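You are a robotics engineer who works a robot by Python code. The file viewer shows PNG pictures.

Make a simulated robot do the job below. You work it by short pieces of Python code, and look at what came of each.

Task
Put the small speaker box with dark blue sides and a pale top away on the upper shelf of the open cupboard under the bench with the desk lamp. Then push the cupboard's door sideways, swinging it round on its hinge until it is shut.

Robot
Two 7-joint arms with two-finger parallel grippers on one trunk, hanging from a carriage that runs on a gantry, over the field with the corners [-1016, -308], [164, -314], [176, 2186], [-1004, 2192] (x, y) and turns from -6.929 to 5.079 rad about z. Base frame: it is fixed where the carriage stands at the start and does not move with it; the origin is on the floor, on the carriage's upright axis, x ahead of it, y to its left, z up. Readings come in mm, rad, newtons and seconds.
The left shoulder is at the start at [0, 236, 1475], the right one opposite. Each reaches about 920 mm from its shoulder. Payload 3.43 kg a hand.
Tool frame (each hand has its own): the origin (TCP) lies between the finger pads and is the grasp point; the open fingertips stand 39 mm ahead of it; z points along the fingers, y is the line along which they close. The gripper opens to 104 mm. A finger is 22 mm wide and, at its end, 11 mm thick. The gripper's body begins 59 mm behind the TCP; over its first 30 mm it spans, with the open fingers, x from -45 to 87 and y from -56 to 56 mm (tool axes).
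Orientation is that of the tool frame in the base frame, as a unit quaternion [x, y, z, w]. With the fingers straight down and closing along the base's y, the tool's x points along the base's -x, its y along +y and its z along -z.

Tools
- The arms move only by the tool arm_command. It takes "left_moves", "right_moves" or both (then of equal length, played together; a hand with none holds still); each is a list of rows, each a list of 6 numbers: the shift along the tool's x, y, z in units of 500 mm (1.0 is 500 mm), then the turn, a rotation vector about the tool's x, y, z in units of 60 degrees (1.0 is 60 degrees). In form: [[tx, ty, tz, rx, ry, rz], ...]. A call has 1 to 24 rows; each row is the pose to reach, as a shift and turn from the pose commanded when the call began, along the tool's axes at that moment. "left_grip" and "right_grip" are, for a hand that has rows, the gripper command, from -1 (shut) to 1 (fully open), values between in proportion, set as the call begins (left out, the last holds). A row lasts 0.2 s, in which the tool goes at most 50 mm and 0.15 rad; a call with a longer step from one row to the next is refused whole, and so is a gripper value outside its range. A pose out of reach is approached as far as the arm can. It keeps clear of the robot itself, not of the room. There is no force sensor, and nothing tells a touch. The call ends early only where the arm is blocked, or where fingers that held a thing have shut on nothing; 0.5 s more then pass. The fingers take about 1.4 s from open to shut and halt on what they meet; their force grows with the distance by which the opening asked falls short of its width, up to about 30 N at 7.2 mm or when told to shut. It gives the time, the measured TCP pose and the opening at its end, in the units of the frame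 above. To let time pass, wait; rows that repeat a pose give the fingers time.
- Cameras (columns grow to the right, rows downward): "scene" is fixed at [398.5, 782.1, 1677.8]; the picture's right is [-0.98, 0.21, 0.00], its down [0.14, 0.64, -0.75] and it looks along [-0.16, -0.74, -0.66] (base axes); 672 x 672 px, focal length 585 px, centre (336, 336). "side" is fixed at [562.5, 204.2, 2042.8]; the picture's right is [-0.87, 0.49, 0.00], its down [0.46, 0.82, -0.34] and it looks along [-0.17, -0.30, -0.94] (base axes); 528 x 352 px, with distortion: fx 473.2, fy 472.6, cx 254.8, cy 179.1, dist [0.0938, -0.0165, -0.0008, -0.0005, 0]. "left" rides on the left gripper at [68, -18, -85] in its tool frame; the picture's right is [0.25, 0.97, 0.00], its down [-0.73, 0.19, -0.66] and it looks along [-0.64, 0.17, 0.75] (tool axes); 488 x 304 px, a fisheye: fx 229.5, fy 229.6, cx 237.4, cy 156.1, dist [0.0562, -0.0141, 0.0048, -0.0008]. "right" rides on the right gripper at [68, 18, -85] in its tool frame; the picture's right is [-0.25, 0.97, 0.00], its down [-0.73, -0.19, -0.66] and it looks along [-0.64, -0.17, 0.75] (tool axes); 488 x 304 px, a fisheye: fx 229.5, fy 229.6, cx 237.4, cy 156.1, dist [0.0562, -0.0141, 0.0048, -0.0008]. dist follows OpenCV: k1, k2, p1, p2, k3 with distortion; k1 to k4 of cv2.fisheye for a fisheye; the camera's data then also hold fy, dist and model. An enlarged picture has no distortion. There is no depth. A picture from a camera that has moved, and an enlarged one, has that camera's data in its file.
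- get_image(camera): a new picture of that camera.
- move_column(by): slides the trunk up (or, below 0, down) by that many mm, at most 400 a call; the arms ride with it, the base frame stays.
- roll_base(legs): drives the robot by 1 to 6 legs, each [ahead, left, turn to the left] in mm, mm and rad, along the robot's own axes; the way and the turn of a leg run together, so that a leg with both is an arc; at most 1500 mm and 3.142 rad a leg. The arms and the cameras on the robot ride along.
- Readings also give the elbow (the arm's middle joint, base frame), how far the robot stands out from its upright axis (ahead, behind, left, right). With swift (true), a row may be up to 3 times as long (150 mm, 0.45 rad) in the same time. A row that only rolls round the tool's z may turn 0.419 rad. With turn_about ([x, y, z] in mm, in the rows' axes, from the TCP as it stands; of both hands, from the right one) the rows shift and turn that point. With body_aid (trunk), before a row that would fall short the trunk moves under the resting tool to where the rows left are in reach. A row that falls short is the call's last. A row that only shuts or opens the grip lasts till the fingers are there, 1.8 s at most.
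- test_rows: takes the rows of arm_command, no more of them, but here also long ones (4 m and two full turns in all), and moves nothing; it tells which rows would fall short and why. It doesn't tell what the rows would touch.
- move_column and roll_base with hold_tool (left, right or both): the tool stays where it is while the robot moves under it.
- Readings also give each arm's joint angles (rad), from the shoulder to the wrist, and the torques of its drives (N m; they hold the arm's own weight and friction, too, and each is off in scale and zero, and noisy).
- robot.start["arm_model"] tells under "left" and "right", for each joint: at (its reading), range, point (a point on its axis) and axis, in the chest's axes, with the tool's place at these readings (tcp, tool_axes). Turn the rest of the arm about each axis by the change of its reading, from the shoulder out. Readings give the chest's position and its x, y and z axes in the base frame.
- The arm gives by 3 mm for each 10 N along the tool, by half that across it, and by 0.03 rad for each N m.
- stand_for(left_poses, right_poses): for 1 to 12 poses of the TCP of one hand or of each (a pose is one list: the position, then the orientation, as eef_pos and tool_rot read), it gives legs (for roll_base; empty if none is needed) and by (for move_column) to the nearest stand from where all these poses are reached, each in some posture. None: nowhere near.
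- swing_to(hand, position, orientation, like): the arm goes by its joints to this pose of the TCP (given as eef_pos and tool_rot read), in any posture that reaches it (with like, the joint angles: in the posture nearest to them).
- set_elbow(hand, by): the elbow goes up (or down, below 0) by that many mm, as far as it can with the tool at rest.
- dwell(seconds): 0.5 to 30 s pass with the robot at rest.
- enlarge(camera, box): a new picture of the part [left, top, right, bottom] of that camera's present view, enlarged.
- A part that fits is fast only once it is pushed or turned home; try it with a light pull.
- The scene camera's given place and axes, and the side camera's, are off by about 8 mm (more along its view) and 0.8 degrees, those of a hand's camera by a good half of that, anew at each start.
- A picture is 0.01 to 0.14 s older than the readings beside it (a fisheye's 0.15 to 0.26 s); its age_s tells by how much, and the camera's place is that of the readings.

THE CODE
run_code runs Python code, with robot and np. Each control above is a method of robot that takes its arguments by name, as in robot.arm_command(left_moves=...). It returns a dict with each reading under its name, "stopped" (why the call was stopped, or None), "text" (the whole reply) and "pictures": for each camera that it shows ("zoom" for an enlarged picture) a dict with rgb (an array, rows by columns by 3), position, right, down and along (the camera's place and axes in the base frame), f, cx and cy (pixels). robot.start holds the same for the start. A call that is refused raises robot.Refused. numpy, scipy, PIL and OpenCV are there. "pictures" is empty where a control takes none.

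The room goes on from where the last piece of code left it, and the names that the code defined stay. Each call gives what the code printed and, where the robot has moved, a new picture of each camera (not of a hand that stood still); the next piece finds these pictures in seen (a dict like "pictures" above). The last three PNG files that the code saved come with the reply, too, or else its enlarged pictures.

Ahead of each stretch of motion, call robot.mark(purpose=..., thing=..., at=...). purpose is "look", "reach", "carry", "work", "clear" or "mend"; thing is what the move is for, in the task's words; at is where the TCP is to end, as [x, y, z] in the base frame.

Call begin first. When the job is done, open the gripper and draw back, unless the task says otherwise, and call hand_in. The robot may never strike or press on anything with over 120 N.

Request:
begin()

```text
The code runs in /workdir/runs/start0.
time_s: 0.0
left_eef_pos: [330.1, 10.3, 1116.8]
left_tool_rot: [0.0, 1.0, 0.0, 0.0]
left_finger_gap: 103.8
left_joint angles: [-0.6, -0.628, 1.276, 1.272, 0.969, -2.48, 1.569]
left_joint torques: [0.34, 12.02, 19.64, 15.46, -0.19, 0.07, -0.14]
left_elbow: [24.2, 218.2, 1240.6]
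right_eef_pos: [311.2, -359.8, 1207.3]
right_tool_rot: [0.0, 1.0, 0.0, 0.001]
right_finger_gap: 104.1
right_joint angles: [0.382, -1.012, 1.611, 1.463, 1.848, 2.861, 1.466]
right_joint torques: [-0.04, 6.04, 14.65, 9.72, 0.02, 0.04, 0.0]
right_elbow: [-16.3, -227.7, 1277.2]
trunk travel left (down, up): [-489.0, 151.0]
robot x, y, heading: [2.2, -1.0, -0.002]
stands out: [383.0, 214.0, 374.0, 427.0]
chest position: [-0.2, -0.4, 1476.5]
chest axes: [[1.0, 0.0, 0.0], [0.0, 1.0, 0.0], [0.0, 0.0, 1.0]]
at 0 s; pictures: scene, right, left, side
```

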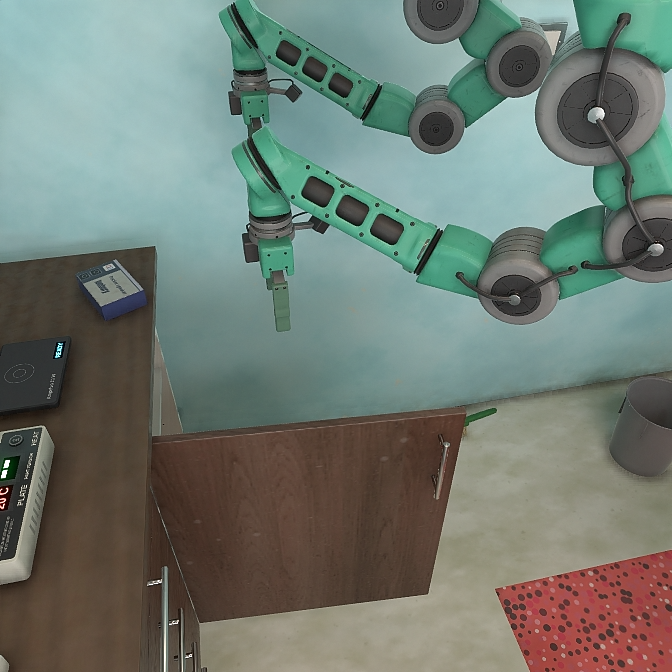

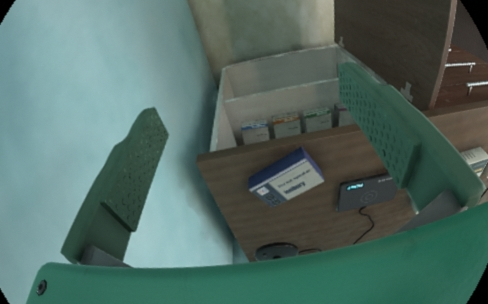

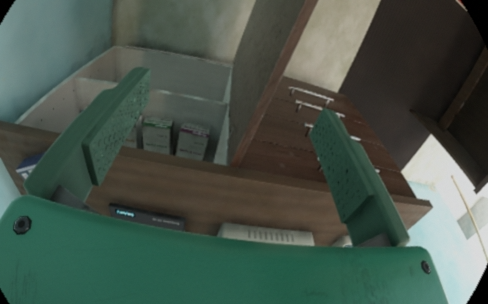

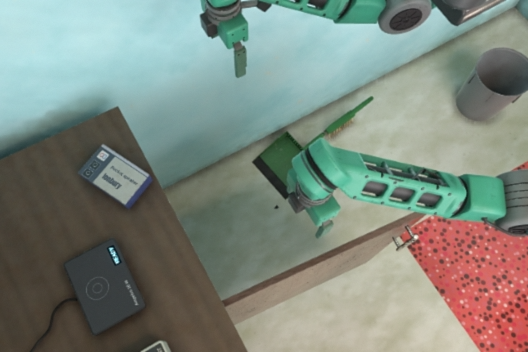

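```python
import numpy as np, cv2, json
from PIL import Image
s=robot.start
for k,v in s.items():
    if k not in('pictures','text'): print(k,v)
for k,p in s['pictures'].items():
    print(k,{a:b for a,b in p.items() if a!='rgb'})
for k in ['left','right']:
    Image.fromarray(s['pictures'][k]['rgb']).resize((1464,912),Image.LANCZOS).save(k+'0.png')
Image.fromarray(s['pictures']['scene']['rgb']).resize((1344,1344),Image.LANCZOS).save('scene0.png')
```

```text
stopped None
time_s 0.0
left_eef_pos [330.1, 10.3, 1116.8]
left_tool_rot [0.0, 1.0, 0.0, 0.0]
left_finger_gap 103.8
left_joint angles [-0.6, -0.628, 1.276, 1.272, 0.969, -2.48, 1.569]
left_joint torques [0.34, 12.02, 19.64, 15.46, -0.19, 0.07, -0.14]
left_elbow [24.2, 218.2, 1240.6]
right_eef_pos [311.2, -359.8, 1207.3]
right_tool_rot [0.0, 1.0, 0.0, 0.001]
right_finger_gap 104.1
right_joint angles [0.382, -1.012, 1.611, 1.463, 1.848, 2.861, 1.466]
right_joint torques [-0.04, 6.04, 14.65, 9.72, 0.02, 0.04, 0.0]
right_elbow [-16.3, -227.7, 1277.2]
trunk travel left (down, up) [-489.0, 151.0]
robot x, y, heading [2.2, -1.0, -0.002]
stands out [383.0, 214.0, 374.0, 427.0]
chest position [-0.2, -0.4, 1476.5]
chest axes [[1.0, 0.0, 0.0], [0.0, 1.0, 0.0], [0.0, 0.0, 1.0]]
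arm_model {'left': {'at': [-0.5997, -0.62884, 1.27636, 1.27182, 0.96883, -2.47994, 1.56853], 'range': [[-1.8675, 1.8675], [-1.15192, 2.16421], [-0.45379, 1.65806], [0.03491, 2.56563], [-2.86234, 2.86234], [-2.86234, 2.86234], [-3.00197, 3.00197]], 'point': [[0.0, 235.9, 102.8], [0.0, 235.9, 0.0], [-78.5, 289.6, -130.8], [26.7, 217.6, -237.1], [130.8, 146.5, -231.2], [329.5, 10.7, -143.7], [329.5, 10.7, -213.7]], 'axis': [[0.0, 0.0, 1.0], [-0.5644, -0.8255, 0.0], [-0.5644, -0.8255, 0.0], [-0.5644, -0.8255, 0.0], [-0.7759, 0.5304, -0.3416], [-0.8661, -0.0018, 0.4999], [-0.0003, -0.0001, 1.0]], 'slides': [False, False, False, False, False, False, False], 'tcp': [329.6, 10.7, -358.2], 'tool_axes': [[-1.0, 0.0001, -0.0003], [0.0001, 1.0, 0.0001], [0.0003, 0.0001, -1.0]]}, 'right': {'at': [0.38258, -1.01194, 1.61024, 1.46328, 1.84813, 2.86007, 1.46573], 'range': [[-1.8675, 1.8675], [-1.15192, 2.16421], [-0.45379, 1.65806], [0.03491, 2.56563], [-2.86234, 2.86234], [-2.86234, 2.86234], [-3.00197, 3.00197]], 'point': [[0.0, -235.9, 102.8], [0.0, -235.9, 0.0], [-127.2, -184.7, -85.7], [-13.9, -230.3, -198.2], [101.1, -276.6, -174.5], [310.6, -360.9, -53.8], [310.7, -360.9, -123.8]], 'axis': [[0.0, 0.0, -1.0], [-0.3733, -0.9277, 0.0], [-0.3733, -0.9277, 0.0], [-0.3733, -0.9277, 0.0], [0.8182, -0.3292, 0.4714], [0.862, -0.0912, -0.4987], [0.0017, 0.0005, -1.0]], 'slides': [False, False, False, False, False, False, False], 'tcp': [311.0, -360.8, -268.2], 'tool_axes': [[-1.0, 0.0007, -0.0017], [0.0007, 1.0, 0.0005], [0.0017, 0.0005, -1.0]]}}
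scene {'position': array([ 398.5,  782.1, 1677.8]), 'right': array([-0.9768,  0.2142,  0.    ]), 'down': array([ 0.1407,  0.6418, -0.7539]), 'along': array([-0.1615, -0.7364, -0.657 ]), 'f': 585.0, 'cx': 336.0, 'cy': 336.0, 'age_s': 0.091}
right {'position': array([ 243.2, -343.8, 1292.2]), 'right': array([0.2533, 0.9674, 0.0013]), 'down': array([ 0.7296, -0.192 ,  0.6565]), 'along': array([ 0.6354, -0.1652, -0.7543]), 'f': 229.5, 'cx': 237.4, 'cy': 156.1, 'fy': 229.6, 'dist': array([ 0.0562, -0.0141,  0.0048, -0.0008]), 'model': 'fisheye', 'age_s': 0.219}
left {'position': array([ 260.4,   -6.4, 1202.3]), 'right': array([-0.2548,  0.967 , -0.0024]), 'down': array([0.7286, 0.1936, 0.6569]), 'along': array([ 0.6358,  0.1657, -0.7539]), 'f': 229.5, 'cx': 237.4, 'cy': 156.1, 'fy': 229.6, 'dist': array([ 0.0562, -0.0141,  0.0048, -0.0008]), 'model': 'fisheye', 'age_s': 0.208}
side {'position': array([ 562.5,  204.2, 2042.8]), 'right': array([-0.8717,  0.4901,  0.    ]), 'down': array([ 0.4606,  0.8191, -0.3418]), 'along': array([-0.1675, -0.298 , -0.9398]), 'f': 473.2, 'cx': 254.8, 'cy': 179.1, 'fy': 472.6, 'dist': array([ 0.0938, -0.0165, -0.0008, -0.0005,  0.    ]), 'model': 'radial', 'age_s': 0.112}
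at 0 s; pictures: left0.png, right0.png, scene0.png
```

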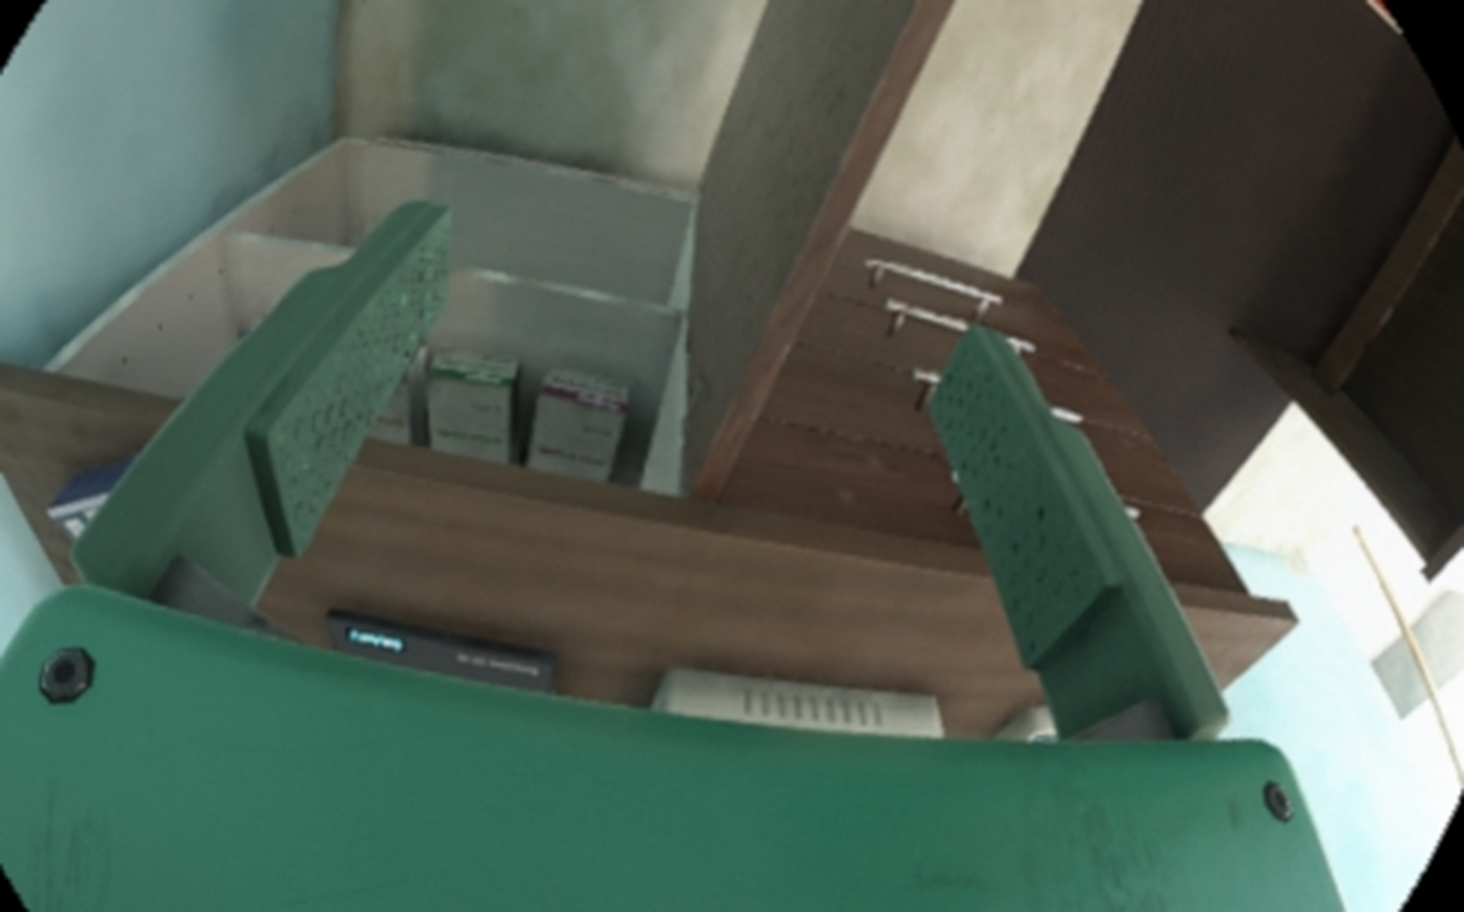

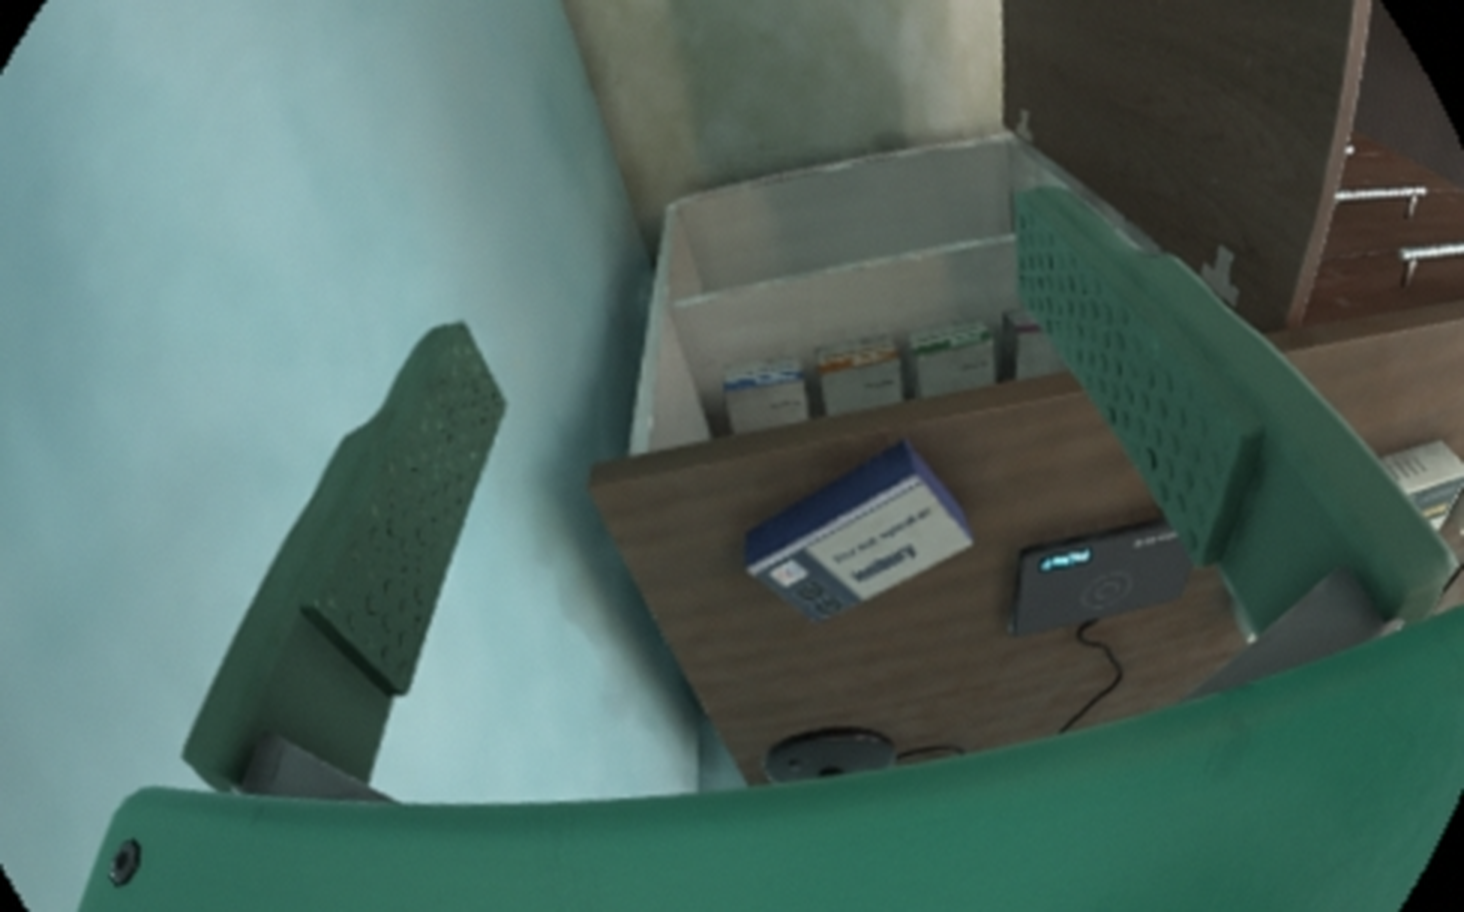

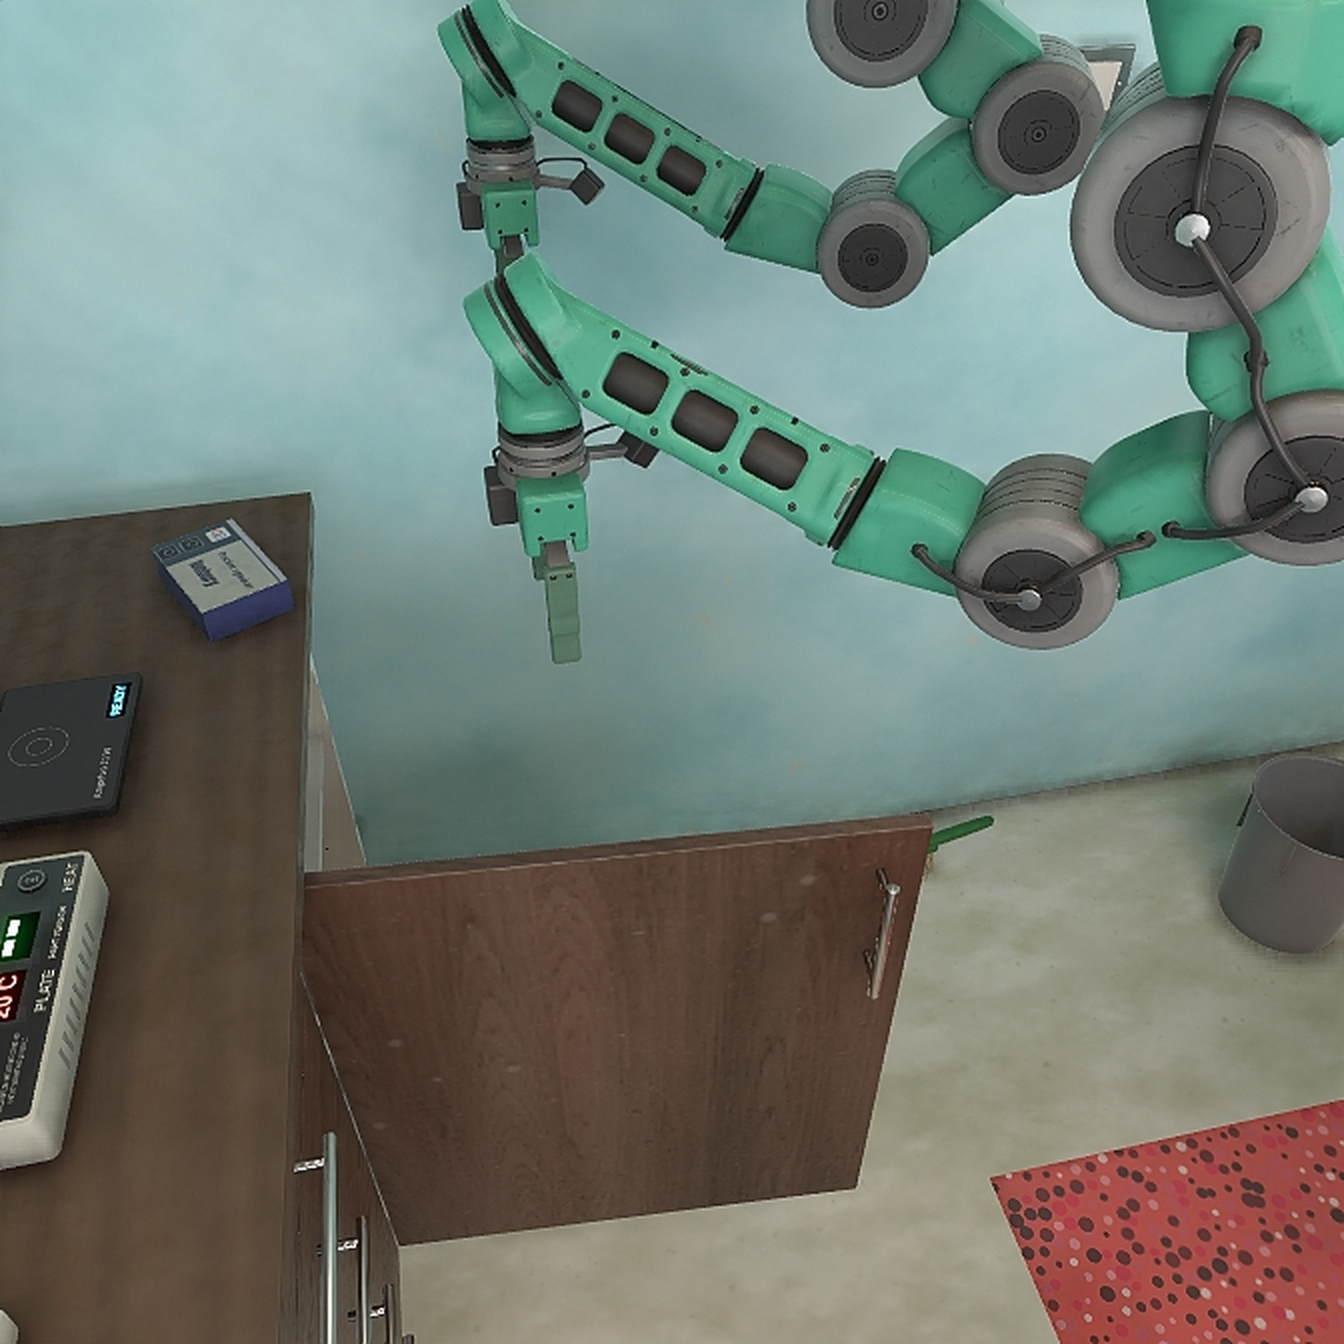

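```python
def ray(p,u,v):
    fx=p['f']; fy=p.get('fy',fx)
    K=np.array([[fx,0,p['cx']],[0,fy,p['cy']],[0,0,1.]])
    pt=np.array([[[u,v]]],float)
    m=p.get('model')
    if m=='fisheye': x,y=cv2.fisheye.undistortPoints(pt,K,np.array(p['dist'],float))[0,0]
    elif m=='radial': x,y=cv2.undistortPoints(pt,K,np.array(p['dist'],float))[0,0]
    else: x,y=(u-p['cx'])/fx,(v-p['cy'])/fy
    d=x*np.array(p['right'])+y*np.array(p['down'])+np.array(p['along'])
    return np.array(p['position'],float),d/np.linalg.norm(d)
def tri(*rs):
    A=np.zeros((3,3));b=np.zeros(3)
    for o,d in rs:
        M=np.eye(3)-np.outer(d,d);A+=M;b+=M@o
    X=np.linalg.solve(A,b)
    return X.round(1),[round(float(np.linalg.norm(np.cross(X-o,d))),1) for o,d in rs]
def hit(r,ax,val):
    o,d=r; return (o+d*(val-o[ax])/d[ax]).round(1)
def proj(p,X):
    X=np.atleast_2d(np.array(X,float))-np.array(p['position'])
    C=np.stack([X@np.array(p['right']),X@np.array(p['down']),X@np.array(p['along'])],1)
    fx=p['f']; fy=p.get('fy',fx)
    K=np.array([[fx,0,p['cx']],[0,fy,p['cy']],[0,0,1.]])
    m=p.get('model')
    if m=='fisheye':
        r=np.hypot(C[:,0],C[:,1]);th=np.arctan2(r,C[:,2]);k=p['dist']
        td=th*(1+k[0]*th**2+k[1]*th**4+k[2]*th**6+k[3]*th**8)
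        return np.stack([p['cx']+fx*td*C[:,0]/r,p['cy']+fy*td*C[:,1]/r],1)
    d=np.array(p['dist'],float) if m=='radial' else np.zeros(5)
    return cv2.projectPoints(C.reshape(-1,1,3),np.zeros(3),np.zeros(3),K,d)[0].reshape(-1,2)
def zoom(cam,box,name=None):
    z=robot.enlarge(camera=cam,box=box)['pictures']['zoom']
    if name: Image.fromarray(z['rgb']).save(name)
    return z
P0=s['pictures']
zs=zoom('scene',[55,230,175,350],'a.png')
zd=zoom('side',[60,100,180,220],'b.png')
zr=zoom('right',[185,30,365,210],'c.png')
for z in (zs,zd,zr): print(z['rgb'].shape,{a:b for a,b in z.items() if a!='rgb'})
```

```text
(672, 672, 3) {'position': array([ 398.5,  782.1, 1677.8]), 'right': array([-0.9768,  0.2142,  0.    ]), 'down': array([ 0.1407,  0.6418, -0.7539]), 'along': array([-0.1615, -0.7364, -0.657 ]), 'f': 3276.1, 'cx': 1573.6, 'cy': 593.6, 'age_s': 0.091}
(354, 528, 3) {'position': array([ 562.5,  204.2, 2042.8]), 'right': array([-0.8717,  0.4901,  0.    ]), 'down': array([ 0.4606,  0.8191, -0.3418]), 'along': array([-0.1675, -0.298 , -0.9398]), 'f': 1401.1, 'cx': 658.0, 'cy': 233.0, 'age_s': 0.112}
(488, 488, 3) {'position': array([ 243.2, -343.8, 1292.2]), 'right': array([0.2533, 0.9674, 0.0013]), 'down': array([ 0.7296, -0.192 ,  0.6565]), 'along': array([ 0.6354, -0.1652, -0.7543]), 'f': 524.8, 'cx': 133.1, 'cy': 350.2, 'age_s': 0.219}
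at 0 s; pictures: a.png, b.png, c.png
```

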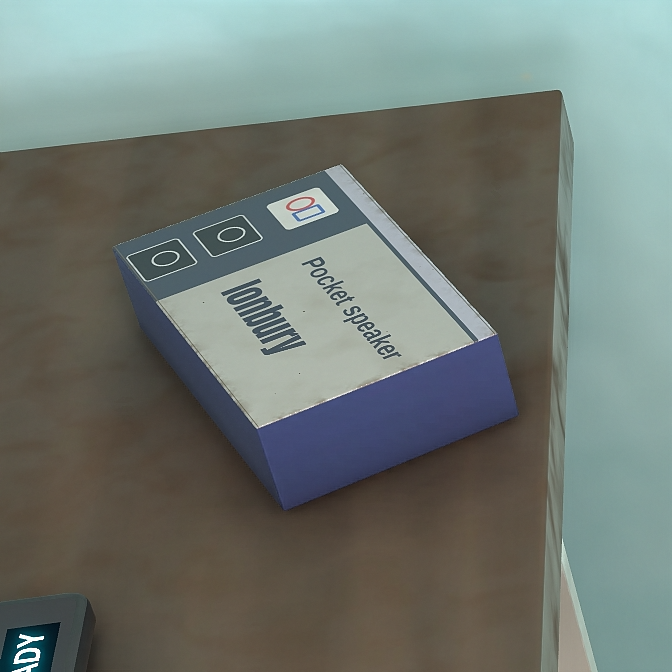

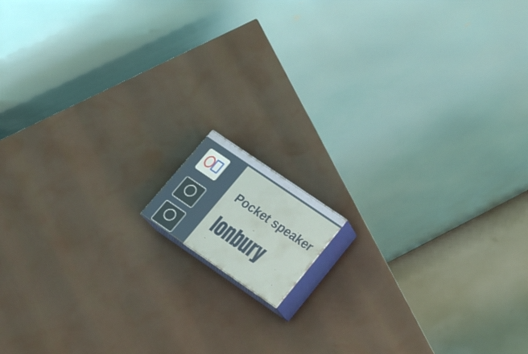

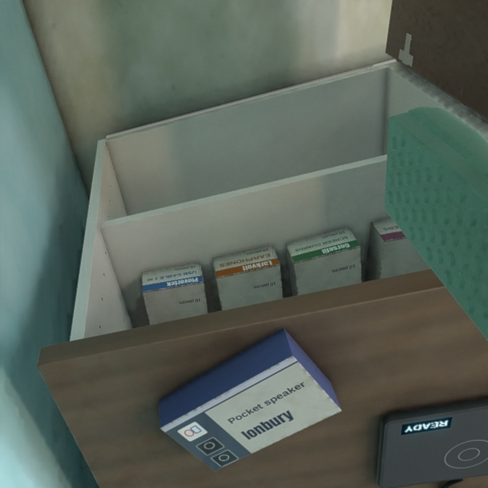

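```python
pts={'A':((342,165),(213,129),(159.5,431)),'B':((497,334),(347,220),(295,357)),'C':((259,429),(276,309),(341,409)),'D':((113,246),(139,213),(215,471)),
'Bb':((518,414),(356,234),(284,329)),'corner':((560,90),(256,19),(38,367))}
for k,(a,b,c) in pts.items():
    print(k,tri(ray(zs,*a),ray(zd,*b),ray(zr,*c)),tri(ray(zs,*a),ray(zd,*b)),tri(ray(zs,*a),ray(zr,*c)))
print('Cb',tri(ray(zs,286,510),ray(zd,288,321)))
zr2=zoom('right',[205,50,305,160],'a.png')
zr3=zoom('right',[275,35,375,145],'b.png')
zl=zoom('left',[125,50,255,180],'c.png')
```

```text
A (array([ 652.2, -420.6,  935.5]), [4.7, 2.1, 4.7]) (array([ 651.4, -422. ,  931. ]), [2.5, 2.5]) (array([ 650.9, -421.1,  936.4]), [4.5, 4.5])
B (array([ 585.6, -282.8,  937.9]), [3.3, 3.0, 1.3]) (array([ 585.9, -287.7,  932.2]), [2.4, 2.4]) (array([ 583.6, -281.4,  938.7]), [1.8, 1.8])
C (array([ 669.4, -241.9,  936.9]), [3.3, 3.0, 0.8]) (array([ 669.9, -244.8,  933.3]), [2.9, 2.9]) (array([ 666.8, -241.2,  937.8]), [1.5, 1.5])
D (array([ 736. , -377.4,  936.7]), [4.4, 2.6, 2.5]) (array([ 736.3, -380.2,  932.1]), [3.1, 3.1]) (array([ 733.4, -376.8,  937.9]), [3.1, 3.1])
Bb (array([ 585.4, -284.3,  898.2]), [2.7, 3.1, 1.5]) (array([ 586. , -289.5,  892.5]), [1.9, 1.9]) (array([ 583.7, -282.7,  898.9]), [1.2, 1.2])
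corner (array([ 575.8, -530.6,  890.4]), [4.0, 3.6, 3.2]) (array([ 575.1, -528.9,  890. ]), [3.4, 3.4]) (array([ 573.8, -530.9,  892.2]), [3.0, 3.0])
Cb (array([ 669.7, -245.7,  894.1]), [2.4, 2.4])
at 0 s; pictures: a.png, b.png, c.png
```

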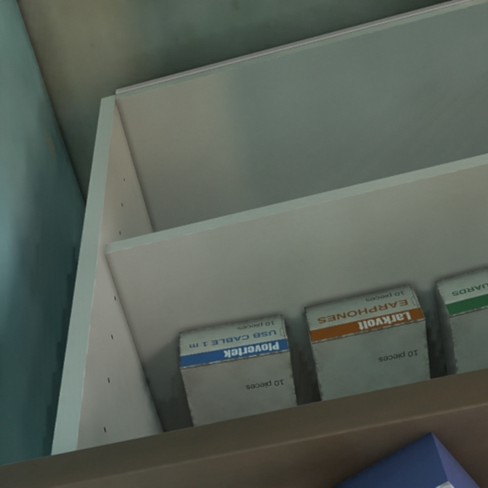

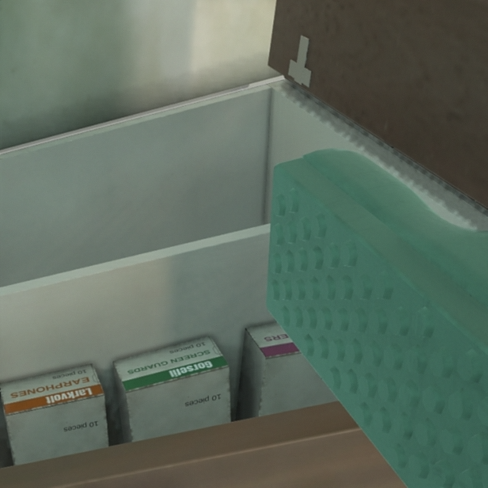

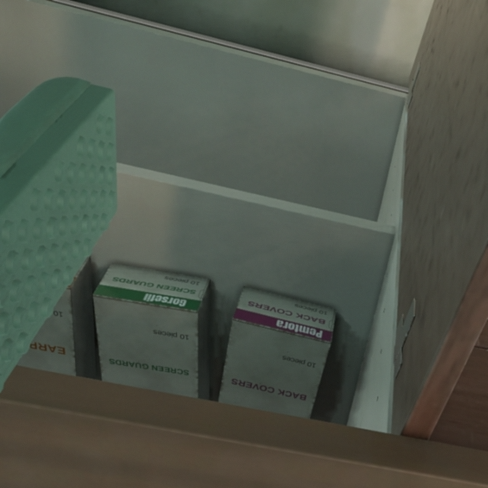

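```python
zl2=zoom('left',[10,30,140,160],'a.png')
print('green top front -y',tri(ray(zr3,122,380),ray(zl,98,284)))
print('green top front +y',tri(ray(zr3,225,355),ray(zl,202,301)))
print('green bot front -y',tri(ray(zr3,114,363),ray(zl,111,263)))
print('green bot front +y',tri(ray(zr3,211,338),ray(zl,209,280)))
print('purple top front -y',tri(ray(zr3,260,348),ray(zl,236,308)))
print('purple bot front -y',tri(ray(zr3,246,329),ray(zl,244,287)))
print('floor corner hinge',tri(ray(zr3,274,86),ray(zl,405,97)))
zs2=zoom('scene',[130,310,290,470],'b.png')
zs3=zoom('scene',[400,390,520,510],'c.png')
```

```text
green top front -y (array([ 717.4, -212.2,  581.1]), [1.6, 1.6])
green top front +y (array([ 711.4, -114.1,  583.5]), [0.3, 0.3])
green bot front -y (array([ 719. , -212.1,  542.2]), [0.3, 0.3])
green bot front +y (array([ 712.9, -115.7,  544.6]), [0.2, 0.2])
purple top front -y (array([711.9, -81.4, 583. ]), [0.1, 0.1])
purple bot front -y (array([713.3, -80.9, 542.3]), [0.2, 0.2])
floor corner hinge (array([594.4,  52. , 223.7]), [0.9, 0.9])
at 0 s; pictures: a.png, b.png, c.png
```

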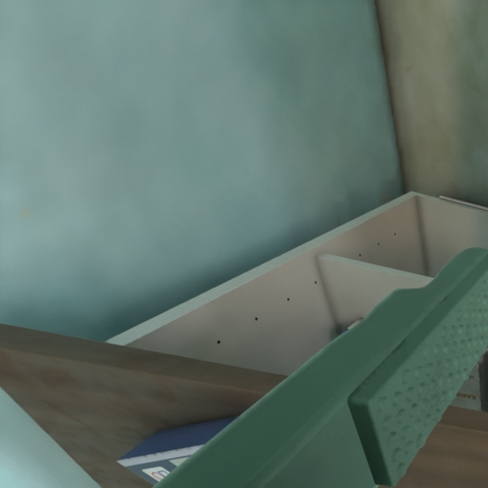

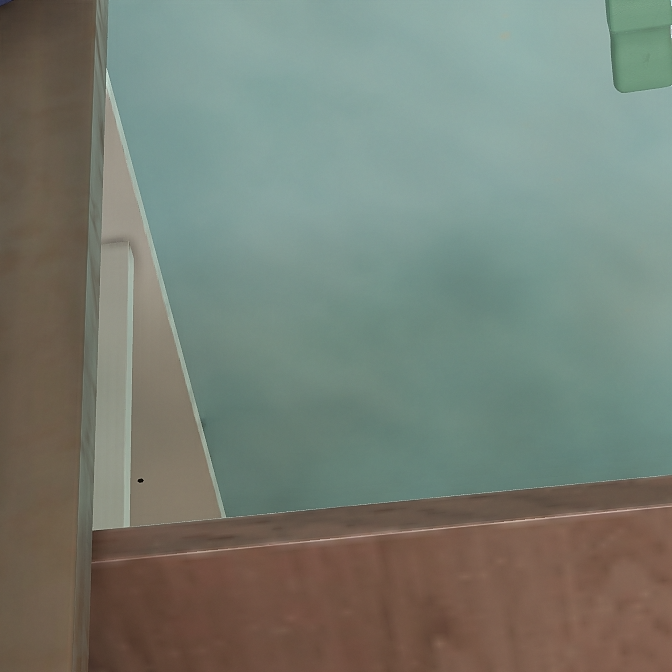

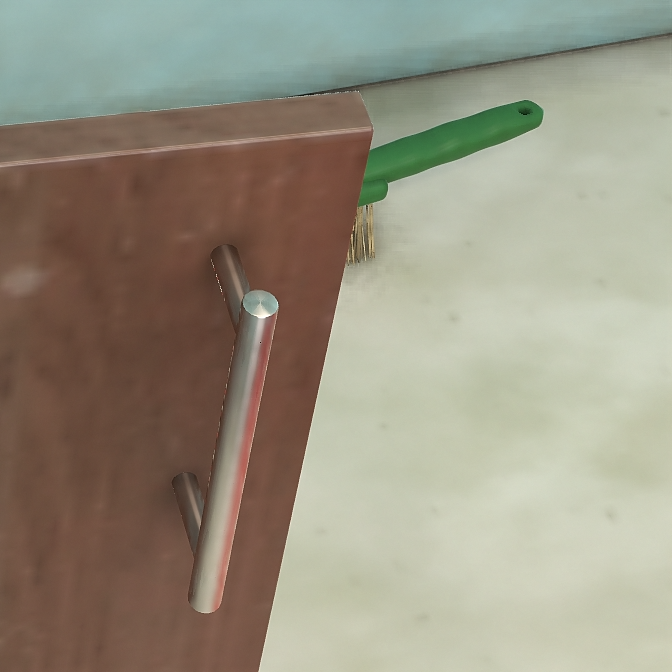

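```python
print('shelf corner -y',tri(ray(zr2,106,253),ray(zl2,318,256),ray(zs2,128,241)),tri(ray(zr2,106,253),ray(zl2,318,256)))
print('side panel bottom outer',tri(ray(zr2,102,98),ray(zl2,412,191)))
for nm,z,uv in [('r2',zr2,(106,253)),('r2',zr2,(487,163)),('r3',zr3,(268,233)),('l',zl,(393,234)),('l',zl,(118,172)),('s',zs2,(128,241)),('s',zs2,(123,526))]:
    print('shelf edge',nm,hit(ray(z,*uv),2,542))
for nm,z,uv in [('blue',zr2,(180,334)),('blue',zr2,(282,316)),('or',zr2,(306,309)),('or',zr2,(410,286)),('pur',zl,(335,309))]:
    print('carton bottom',nm,hit(ray(z,*uv),2,542))
zd2=zoom('side',[340,190,460,290],'a.png')
zd3=zoom('side',[190,250,310,350],'b.png')
zd4=zoom('side',[230,80,390,230],'c.png')
```

```text
shelf corner -y (array([ 630.6, -499.7,  515.3]), [3.3, 5.7, 3.1]) (array([ 624. , -495.3,  529. ]), [3.1, 3.1])
side panel bottom outer (array([ 606.6, -511.1,  175.8]), [4.6, 4.6])
shelf edge r2 [ 614.1 -492.7  542. ]
shelf edge r2 [ 615.6 -163.8  542. ]
shelf edge r3 [616.7 -64.4 542. ]
shelf edge l [616.   52.7 542. ]
shelf edge l [ 619.1 -205.1  542. ]
shelf edge s [ 625.1 -465.7  542. ]
shelf edge s [ 626.3 -219.6  542. ]
carton bottom blue [ 712.4 -449.8  542. ]
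carton bottom blue [ 717.4 -353.2  542. ]
carton bottom or [ 715.7 -330.5  542. ]
carton bottom or [ 715.8 -235.3  542. ]
carton bottom pur [716.4  13.9 542. ]
at 0 s; pictures: a.png, b.png, c.png
```

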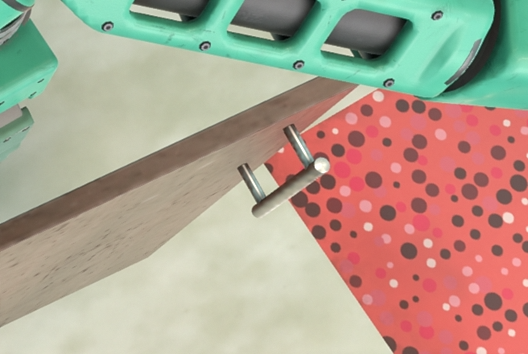

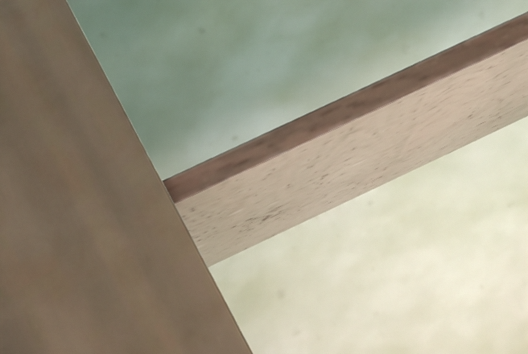

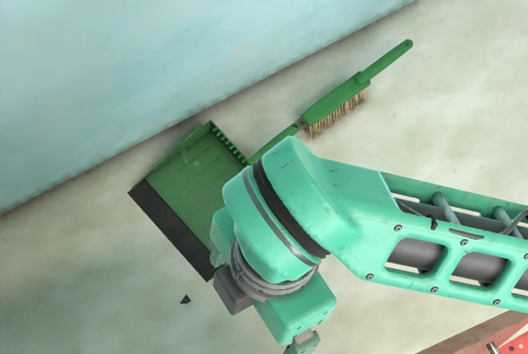

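```python
print('handle top',tri(ray(zs3,260,303),ray(zd2,321,165)))
print('handle bottom',tri(ray(zs3,205,603),ray(zd2,257,211)))
print('door bottom tip',tri(ray(P0['scene'],428.5,594),ray(zd2,147,257)))
for zt in (850,860):
  print(zt,'door top tip inner',hit(ray(zs3,359,92),2,zt),'outer',hit(ray(zs3,373,128),2,zt))
  print('door top near hinge inner',hit(ray(zs2,93,530),2,zt),'outer',hit(ray(zs2,92,563),2,zt))
  print(' side: inner',hit(ray(zd3,163,181),2,zt),'outer',hit(ray(zd3,175,203),2,zt),hit(ray(zd2,320,78),2,zt),hit(ray(zd2,0,250),2,zt))
print('wall',hit(ray(zd4,0,215),2,0),hit(ray(zd4,418,0),2,0),hit(ray(zs3,671,35),2,0))
print('wall by right',hit(ray(zr,26,0),2,0),hit(ray(zr,87,190),2,0))
print('bench edge',hit(ray(P0['scene'],140,660),2,896),hit(ray(P0['scene'],155,246),2,896),hit(ray(zr,38,367),2,896),hit(ray(zr,445,290),2,896))
print('bench lower edge',hit(ray(zr,42,348),0,572),hit(ray(zr,430,270),0,572))
print('door bottom hinge',hit(ray(P0['scene'],200,622.5),2,215))
print('side panel', hit(ray(zr2,102,98),0,597),hit(ray(zr2,115,96),0,597),hit(ray(zr2,52,455),0,597),hit(ray(zr2,76,450),0,597),hit(ray(zl2,412,191),0,597),hit(ray(zl2,106,343),0,597))
zr4=zoom('right',[320,0,488,168],'a.png')
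zr5=zoom('right',[200,170,400,300],'b.png')
zl3=zoom('left',[220,0,488,250],'c.png')
```

```text
handle top (array([ 56.3, 161.8, 821.7]), [1.6, 1.6])
handle bottom (array([ 54.6, 161.5, 648.8]), [1.6, 1.6])
door bottom tip (array([  5. , 127.7, 132.9]), [2.9, 2.9])
850 door top tip inner [  1.7 104.3 850. ] outer [  3.1 120.5 850. ]
door top near hinge inner [577.1  51.5 850. ] outer [577.2  69.7 850. ]
 side: inner [575.1  62.2 850. ] outer [574.8  79.  850. ] [ 31.9 109.4 850. ] [304.3 101.4 850. ]
860 door top tip inner [  6.5 112.5 860. ] outer [  7.9 128.5 860. ]
door top near hinge inner [574.9  60.3 860. ] outer [575.   78.3 860. ]
 side: inner [575.   63.3 860. ] outer [574.7  80.1 860. ] [ 36.3 110.2 860. ] [306.4 102.3 860. ]
wall [ 408.3 -605.9    0. ] [-576.7 -606.7    0. ] [-638.2 -595.     0. ]
wall by right [ 348.1 -597.9    0. ] [ 771.6 -603.1    0. ]
bench edge [575.8 452.7 896. ] [ 570.6 -520.5  896. ] [ 574.2 -531.   896. ] [ 578.9 -137.4  896. ]
bench lower edge [ 572.  -529.5  869. ] [ 572.  -141.   871.4]
door bottom hinge [590.2 109.5 215. ]
side panel [ 597.  -509.   190.8] [ 597.  -493.   195.9] [ 597.  -509.7  834.4] [ 597.  -493.6  834.3] [ 597.  -490.8  218.1] [ 597.  -485.8  848.9]
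at 0 s; pictures: a.png, b.png, c.png
```

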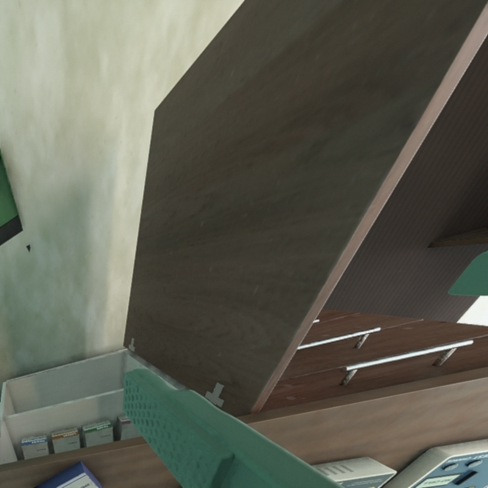

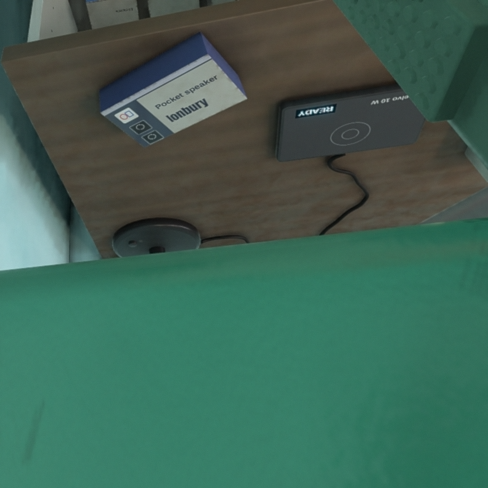

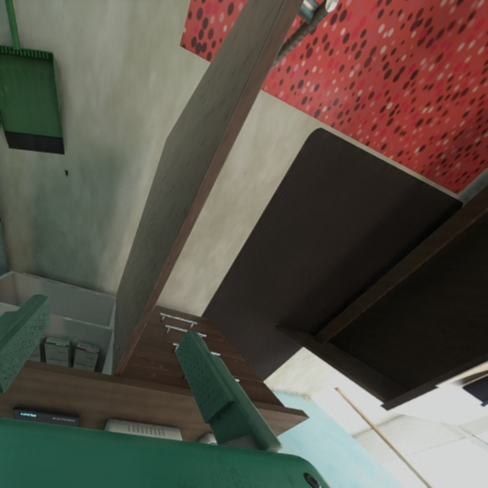

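```python
zf1=zoom('scene',[170,115,400,345],'a.png')
zf2=zoom('right',[40,95,200,275],'b.png')
zf3=zoom('right',[325,50,488,220],'c.png')
for z in (zf2,zf3): print(z['rgb'].shape,{a:b for a,b in z.items() if a!='rgb'})
```

```text
(488, 488, 3) {'position': array([ 243.2, -343.8, 1292.2]), 'right': array([0.2533, 0.9674, 0.0013]), 'down': array([ 0.7296, -0.192 ,  0.6565]), 'along': array([ 0.6354, -0.1652, -0.7543]), 'f': 447.5, 'cx': 556.0, 'cy': 156.3, 'age_s': 0.219}
(488, 488, 3) {'position': array([ 243.2, -343.8, 1292.2]), 'right': array([0.2533, 0.9674, 0.0013]), 'down': array([ 0.7296, -0.192 ,  0.6565]), 'along': array([ 0.6354, -0.1652, -0.7543]), 'f': 187.9, 'cx': 84.9, 'cy': 402.7, 'age_s': 0.219}
at 0 s; pictures: a.png, b.png, c.png
```

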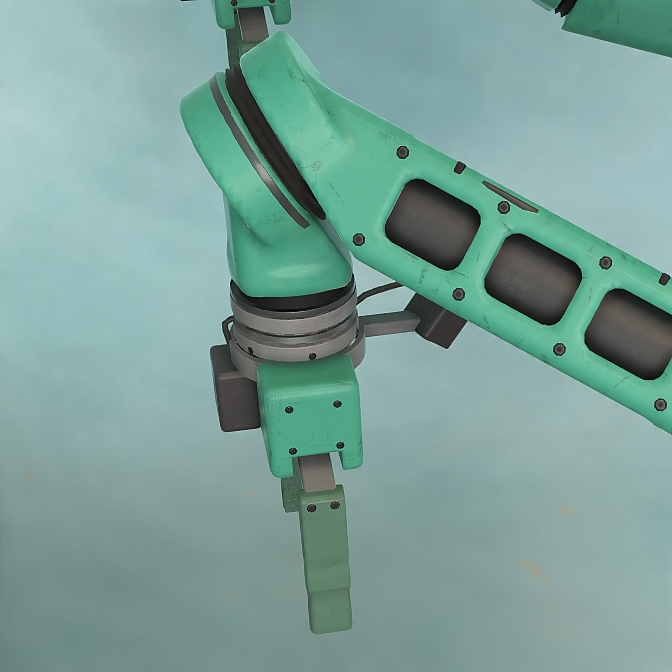

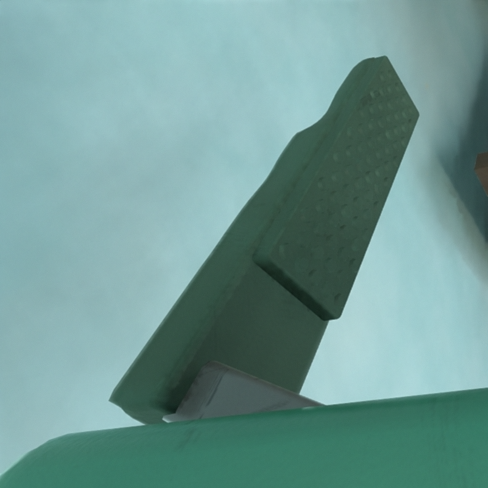

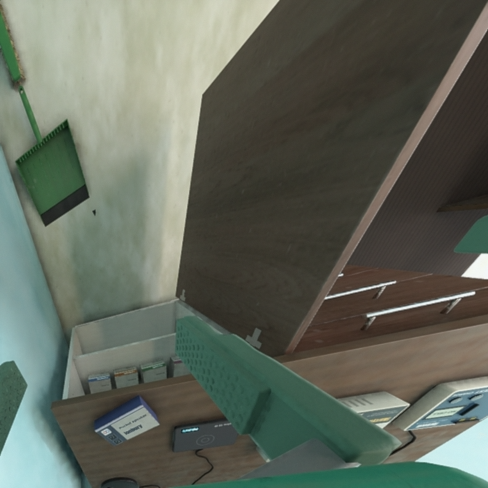

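```python
from scipy.spatial.transform import Rotation as Rot
zf3=zoom('right',[330,55,400,125],'a.png')
zf4=zoom('right',[375,120,455,200],'b.png')
Rr=Rot.from_quat(s['right_tool_rot']).as_matrix(); pr=np.array(s['right_eef_pos'])
def toolray(z,uv,R=Rr,p=pr):
    o,d=ray(z,*uv); return R.T@(o-p),R.T@d
print('-y finger')
for uv in [(386,55),(419,114),(340,318),(256,256)]:
    print(uv,hit(toolray(zf2,uv),1,-52))
for uv in [(386,55),(366,60),(345,80),(322,118),(296,133),(270,175),(215,247),(110,399)]:
    print('profile',uv,hit(toolray(zf2,uv),0,11))
print('+y finger')
for uv in [(1015/3,193/3),(1020/3,298/3),(1205/3,563/3),(1245/3,432/3)]:
    print(uv,hit(toolray(P0['right'],uv),1,52))
# wrist shape
for uv in [(183,100),(283,33),(330,85),(225,215),(212,350),(220,430),(465,325),(447,348)]:
    print('wrist',hit(ray(zf1,*uv),1,10)-np.array([330,10,1117]))
for uv in [(311,633),(352,629)]: print('tip',hit(ray(zf1,*uv),1,73)-np.array([330,10,1117]))
```

```text
-y finger
(386, 55) [ 16.1 -52.   40.6]
(419, 114) [ -6.9 -52.   40.4]
(340, 318) [ -7.4 -52.  -34.7]
(256, 256) [ 18.1 -52.  -36.6]
profile (386, 55) [ 11.  -58.7  53. ]
profile (366, 60) [ 11.  -66.3  53.1]
profile (345, 80) [ 11.  -69.8  41.4]
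profile (322, 118) [ 11.  -68.8  20.1]
profile (296, 133) [ 11.  -74.9  15. ]
profile (270, 175) [ 11.  -73.5  -2.6]
profile (215, 247) [ 11.  -74.8 -24.9]
profile (110, 399) [ 11.  -74.1 -55.7]
+y finger
(338.3333333333333, 64.33333333333333) [28.2 52.  10.8]
(340.0, 99.33333333333333) [10.6 52.   9.8]
(401.6666666666667, 187.66666666666666) [ 11.8  52.  -47.5]
(415.0, 144.0) [ 28.5  52.  -47. ]
wrist [ 41.8   0.  232.5]
wrist [ -6.6   0.  259.7]
wrist [-26.6   0.  233.5]
wrist [ 28.4   0.  173.4]
wrist [42.4  0.  99.6]
wrist [43.2  0.  50.8]
wrist [-90.1   0.   97.6]
wrist [-80.2   0.   84.9]
tip [  9.8  63.  -44.6]
tip [-12.6  63.  -45.9]
at 0 s; pictures: a.png, b.png
```

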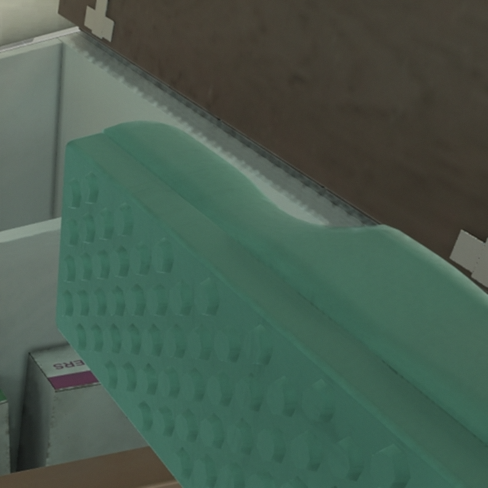

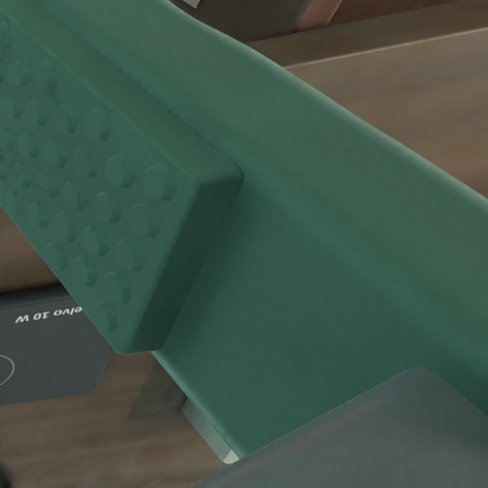

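```python
zg1=zoom('left',[70,55,190,195],'a.png')
zg2=zoom('left',[295,100,415,235],'b.png')
zg3=zoom('right',[90,100,190,240],'c.png')
```

```text
at 0 s; pictures: a.png, b.png, c.png
```

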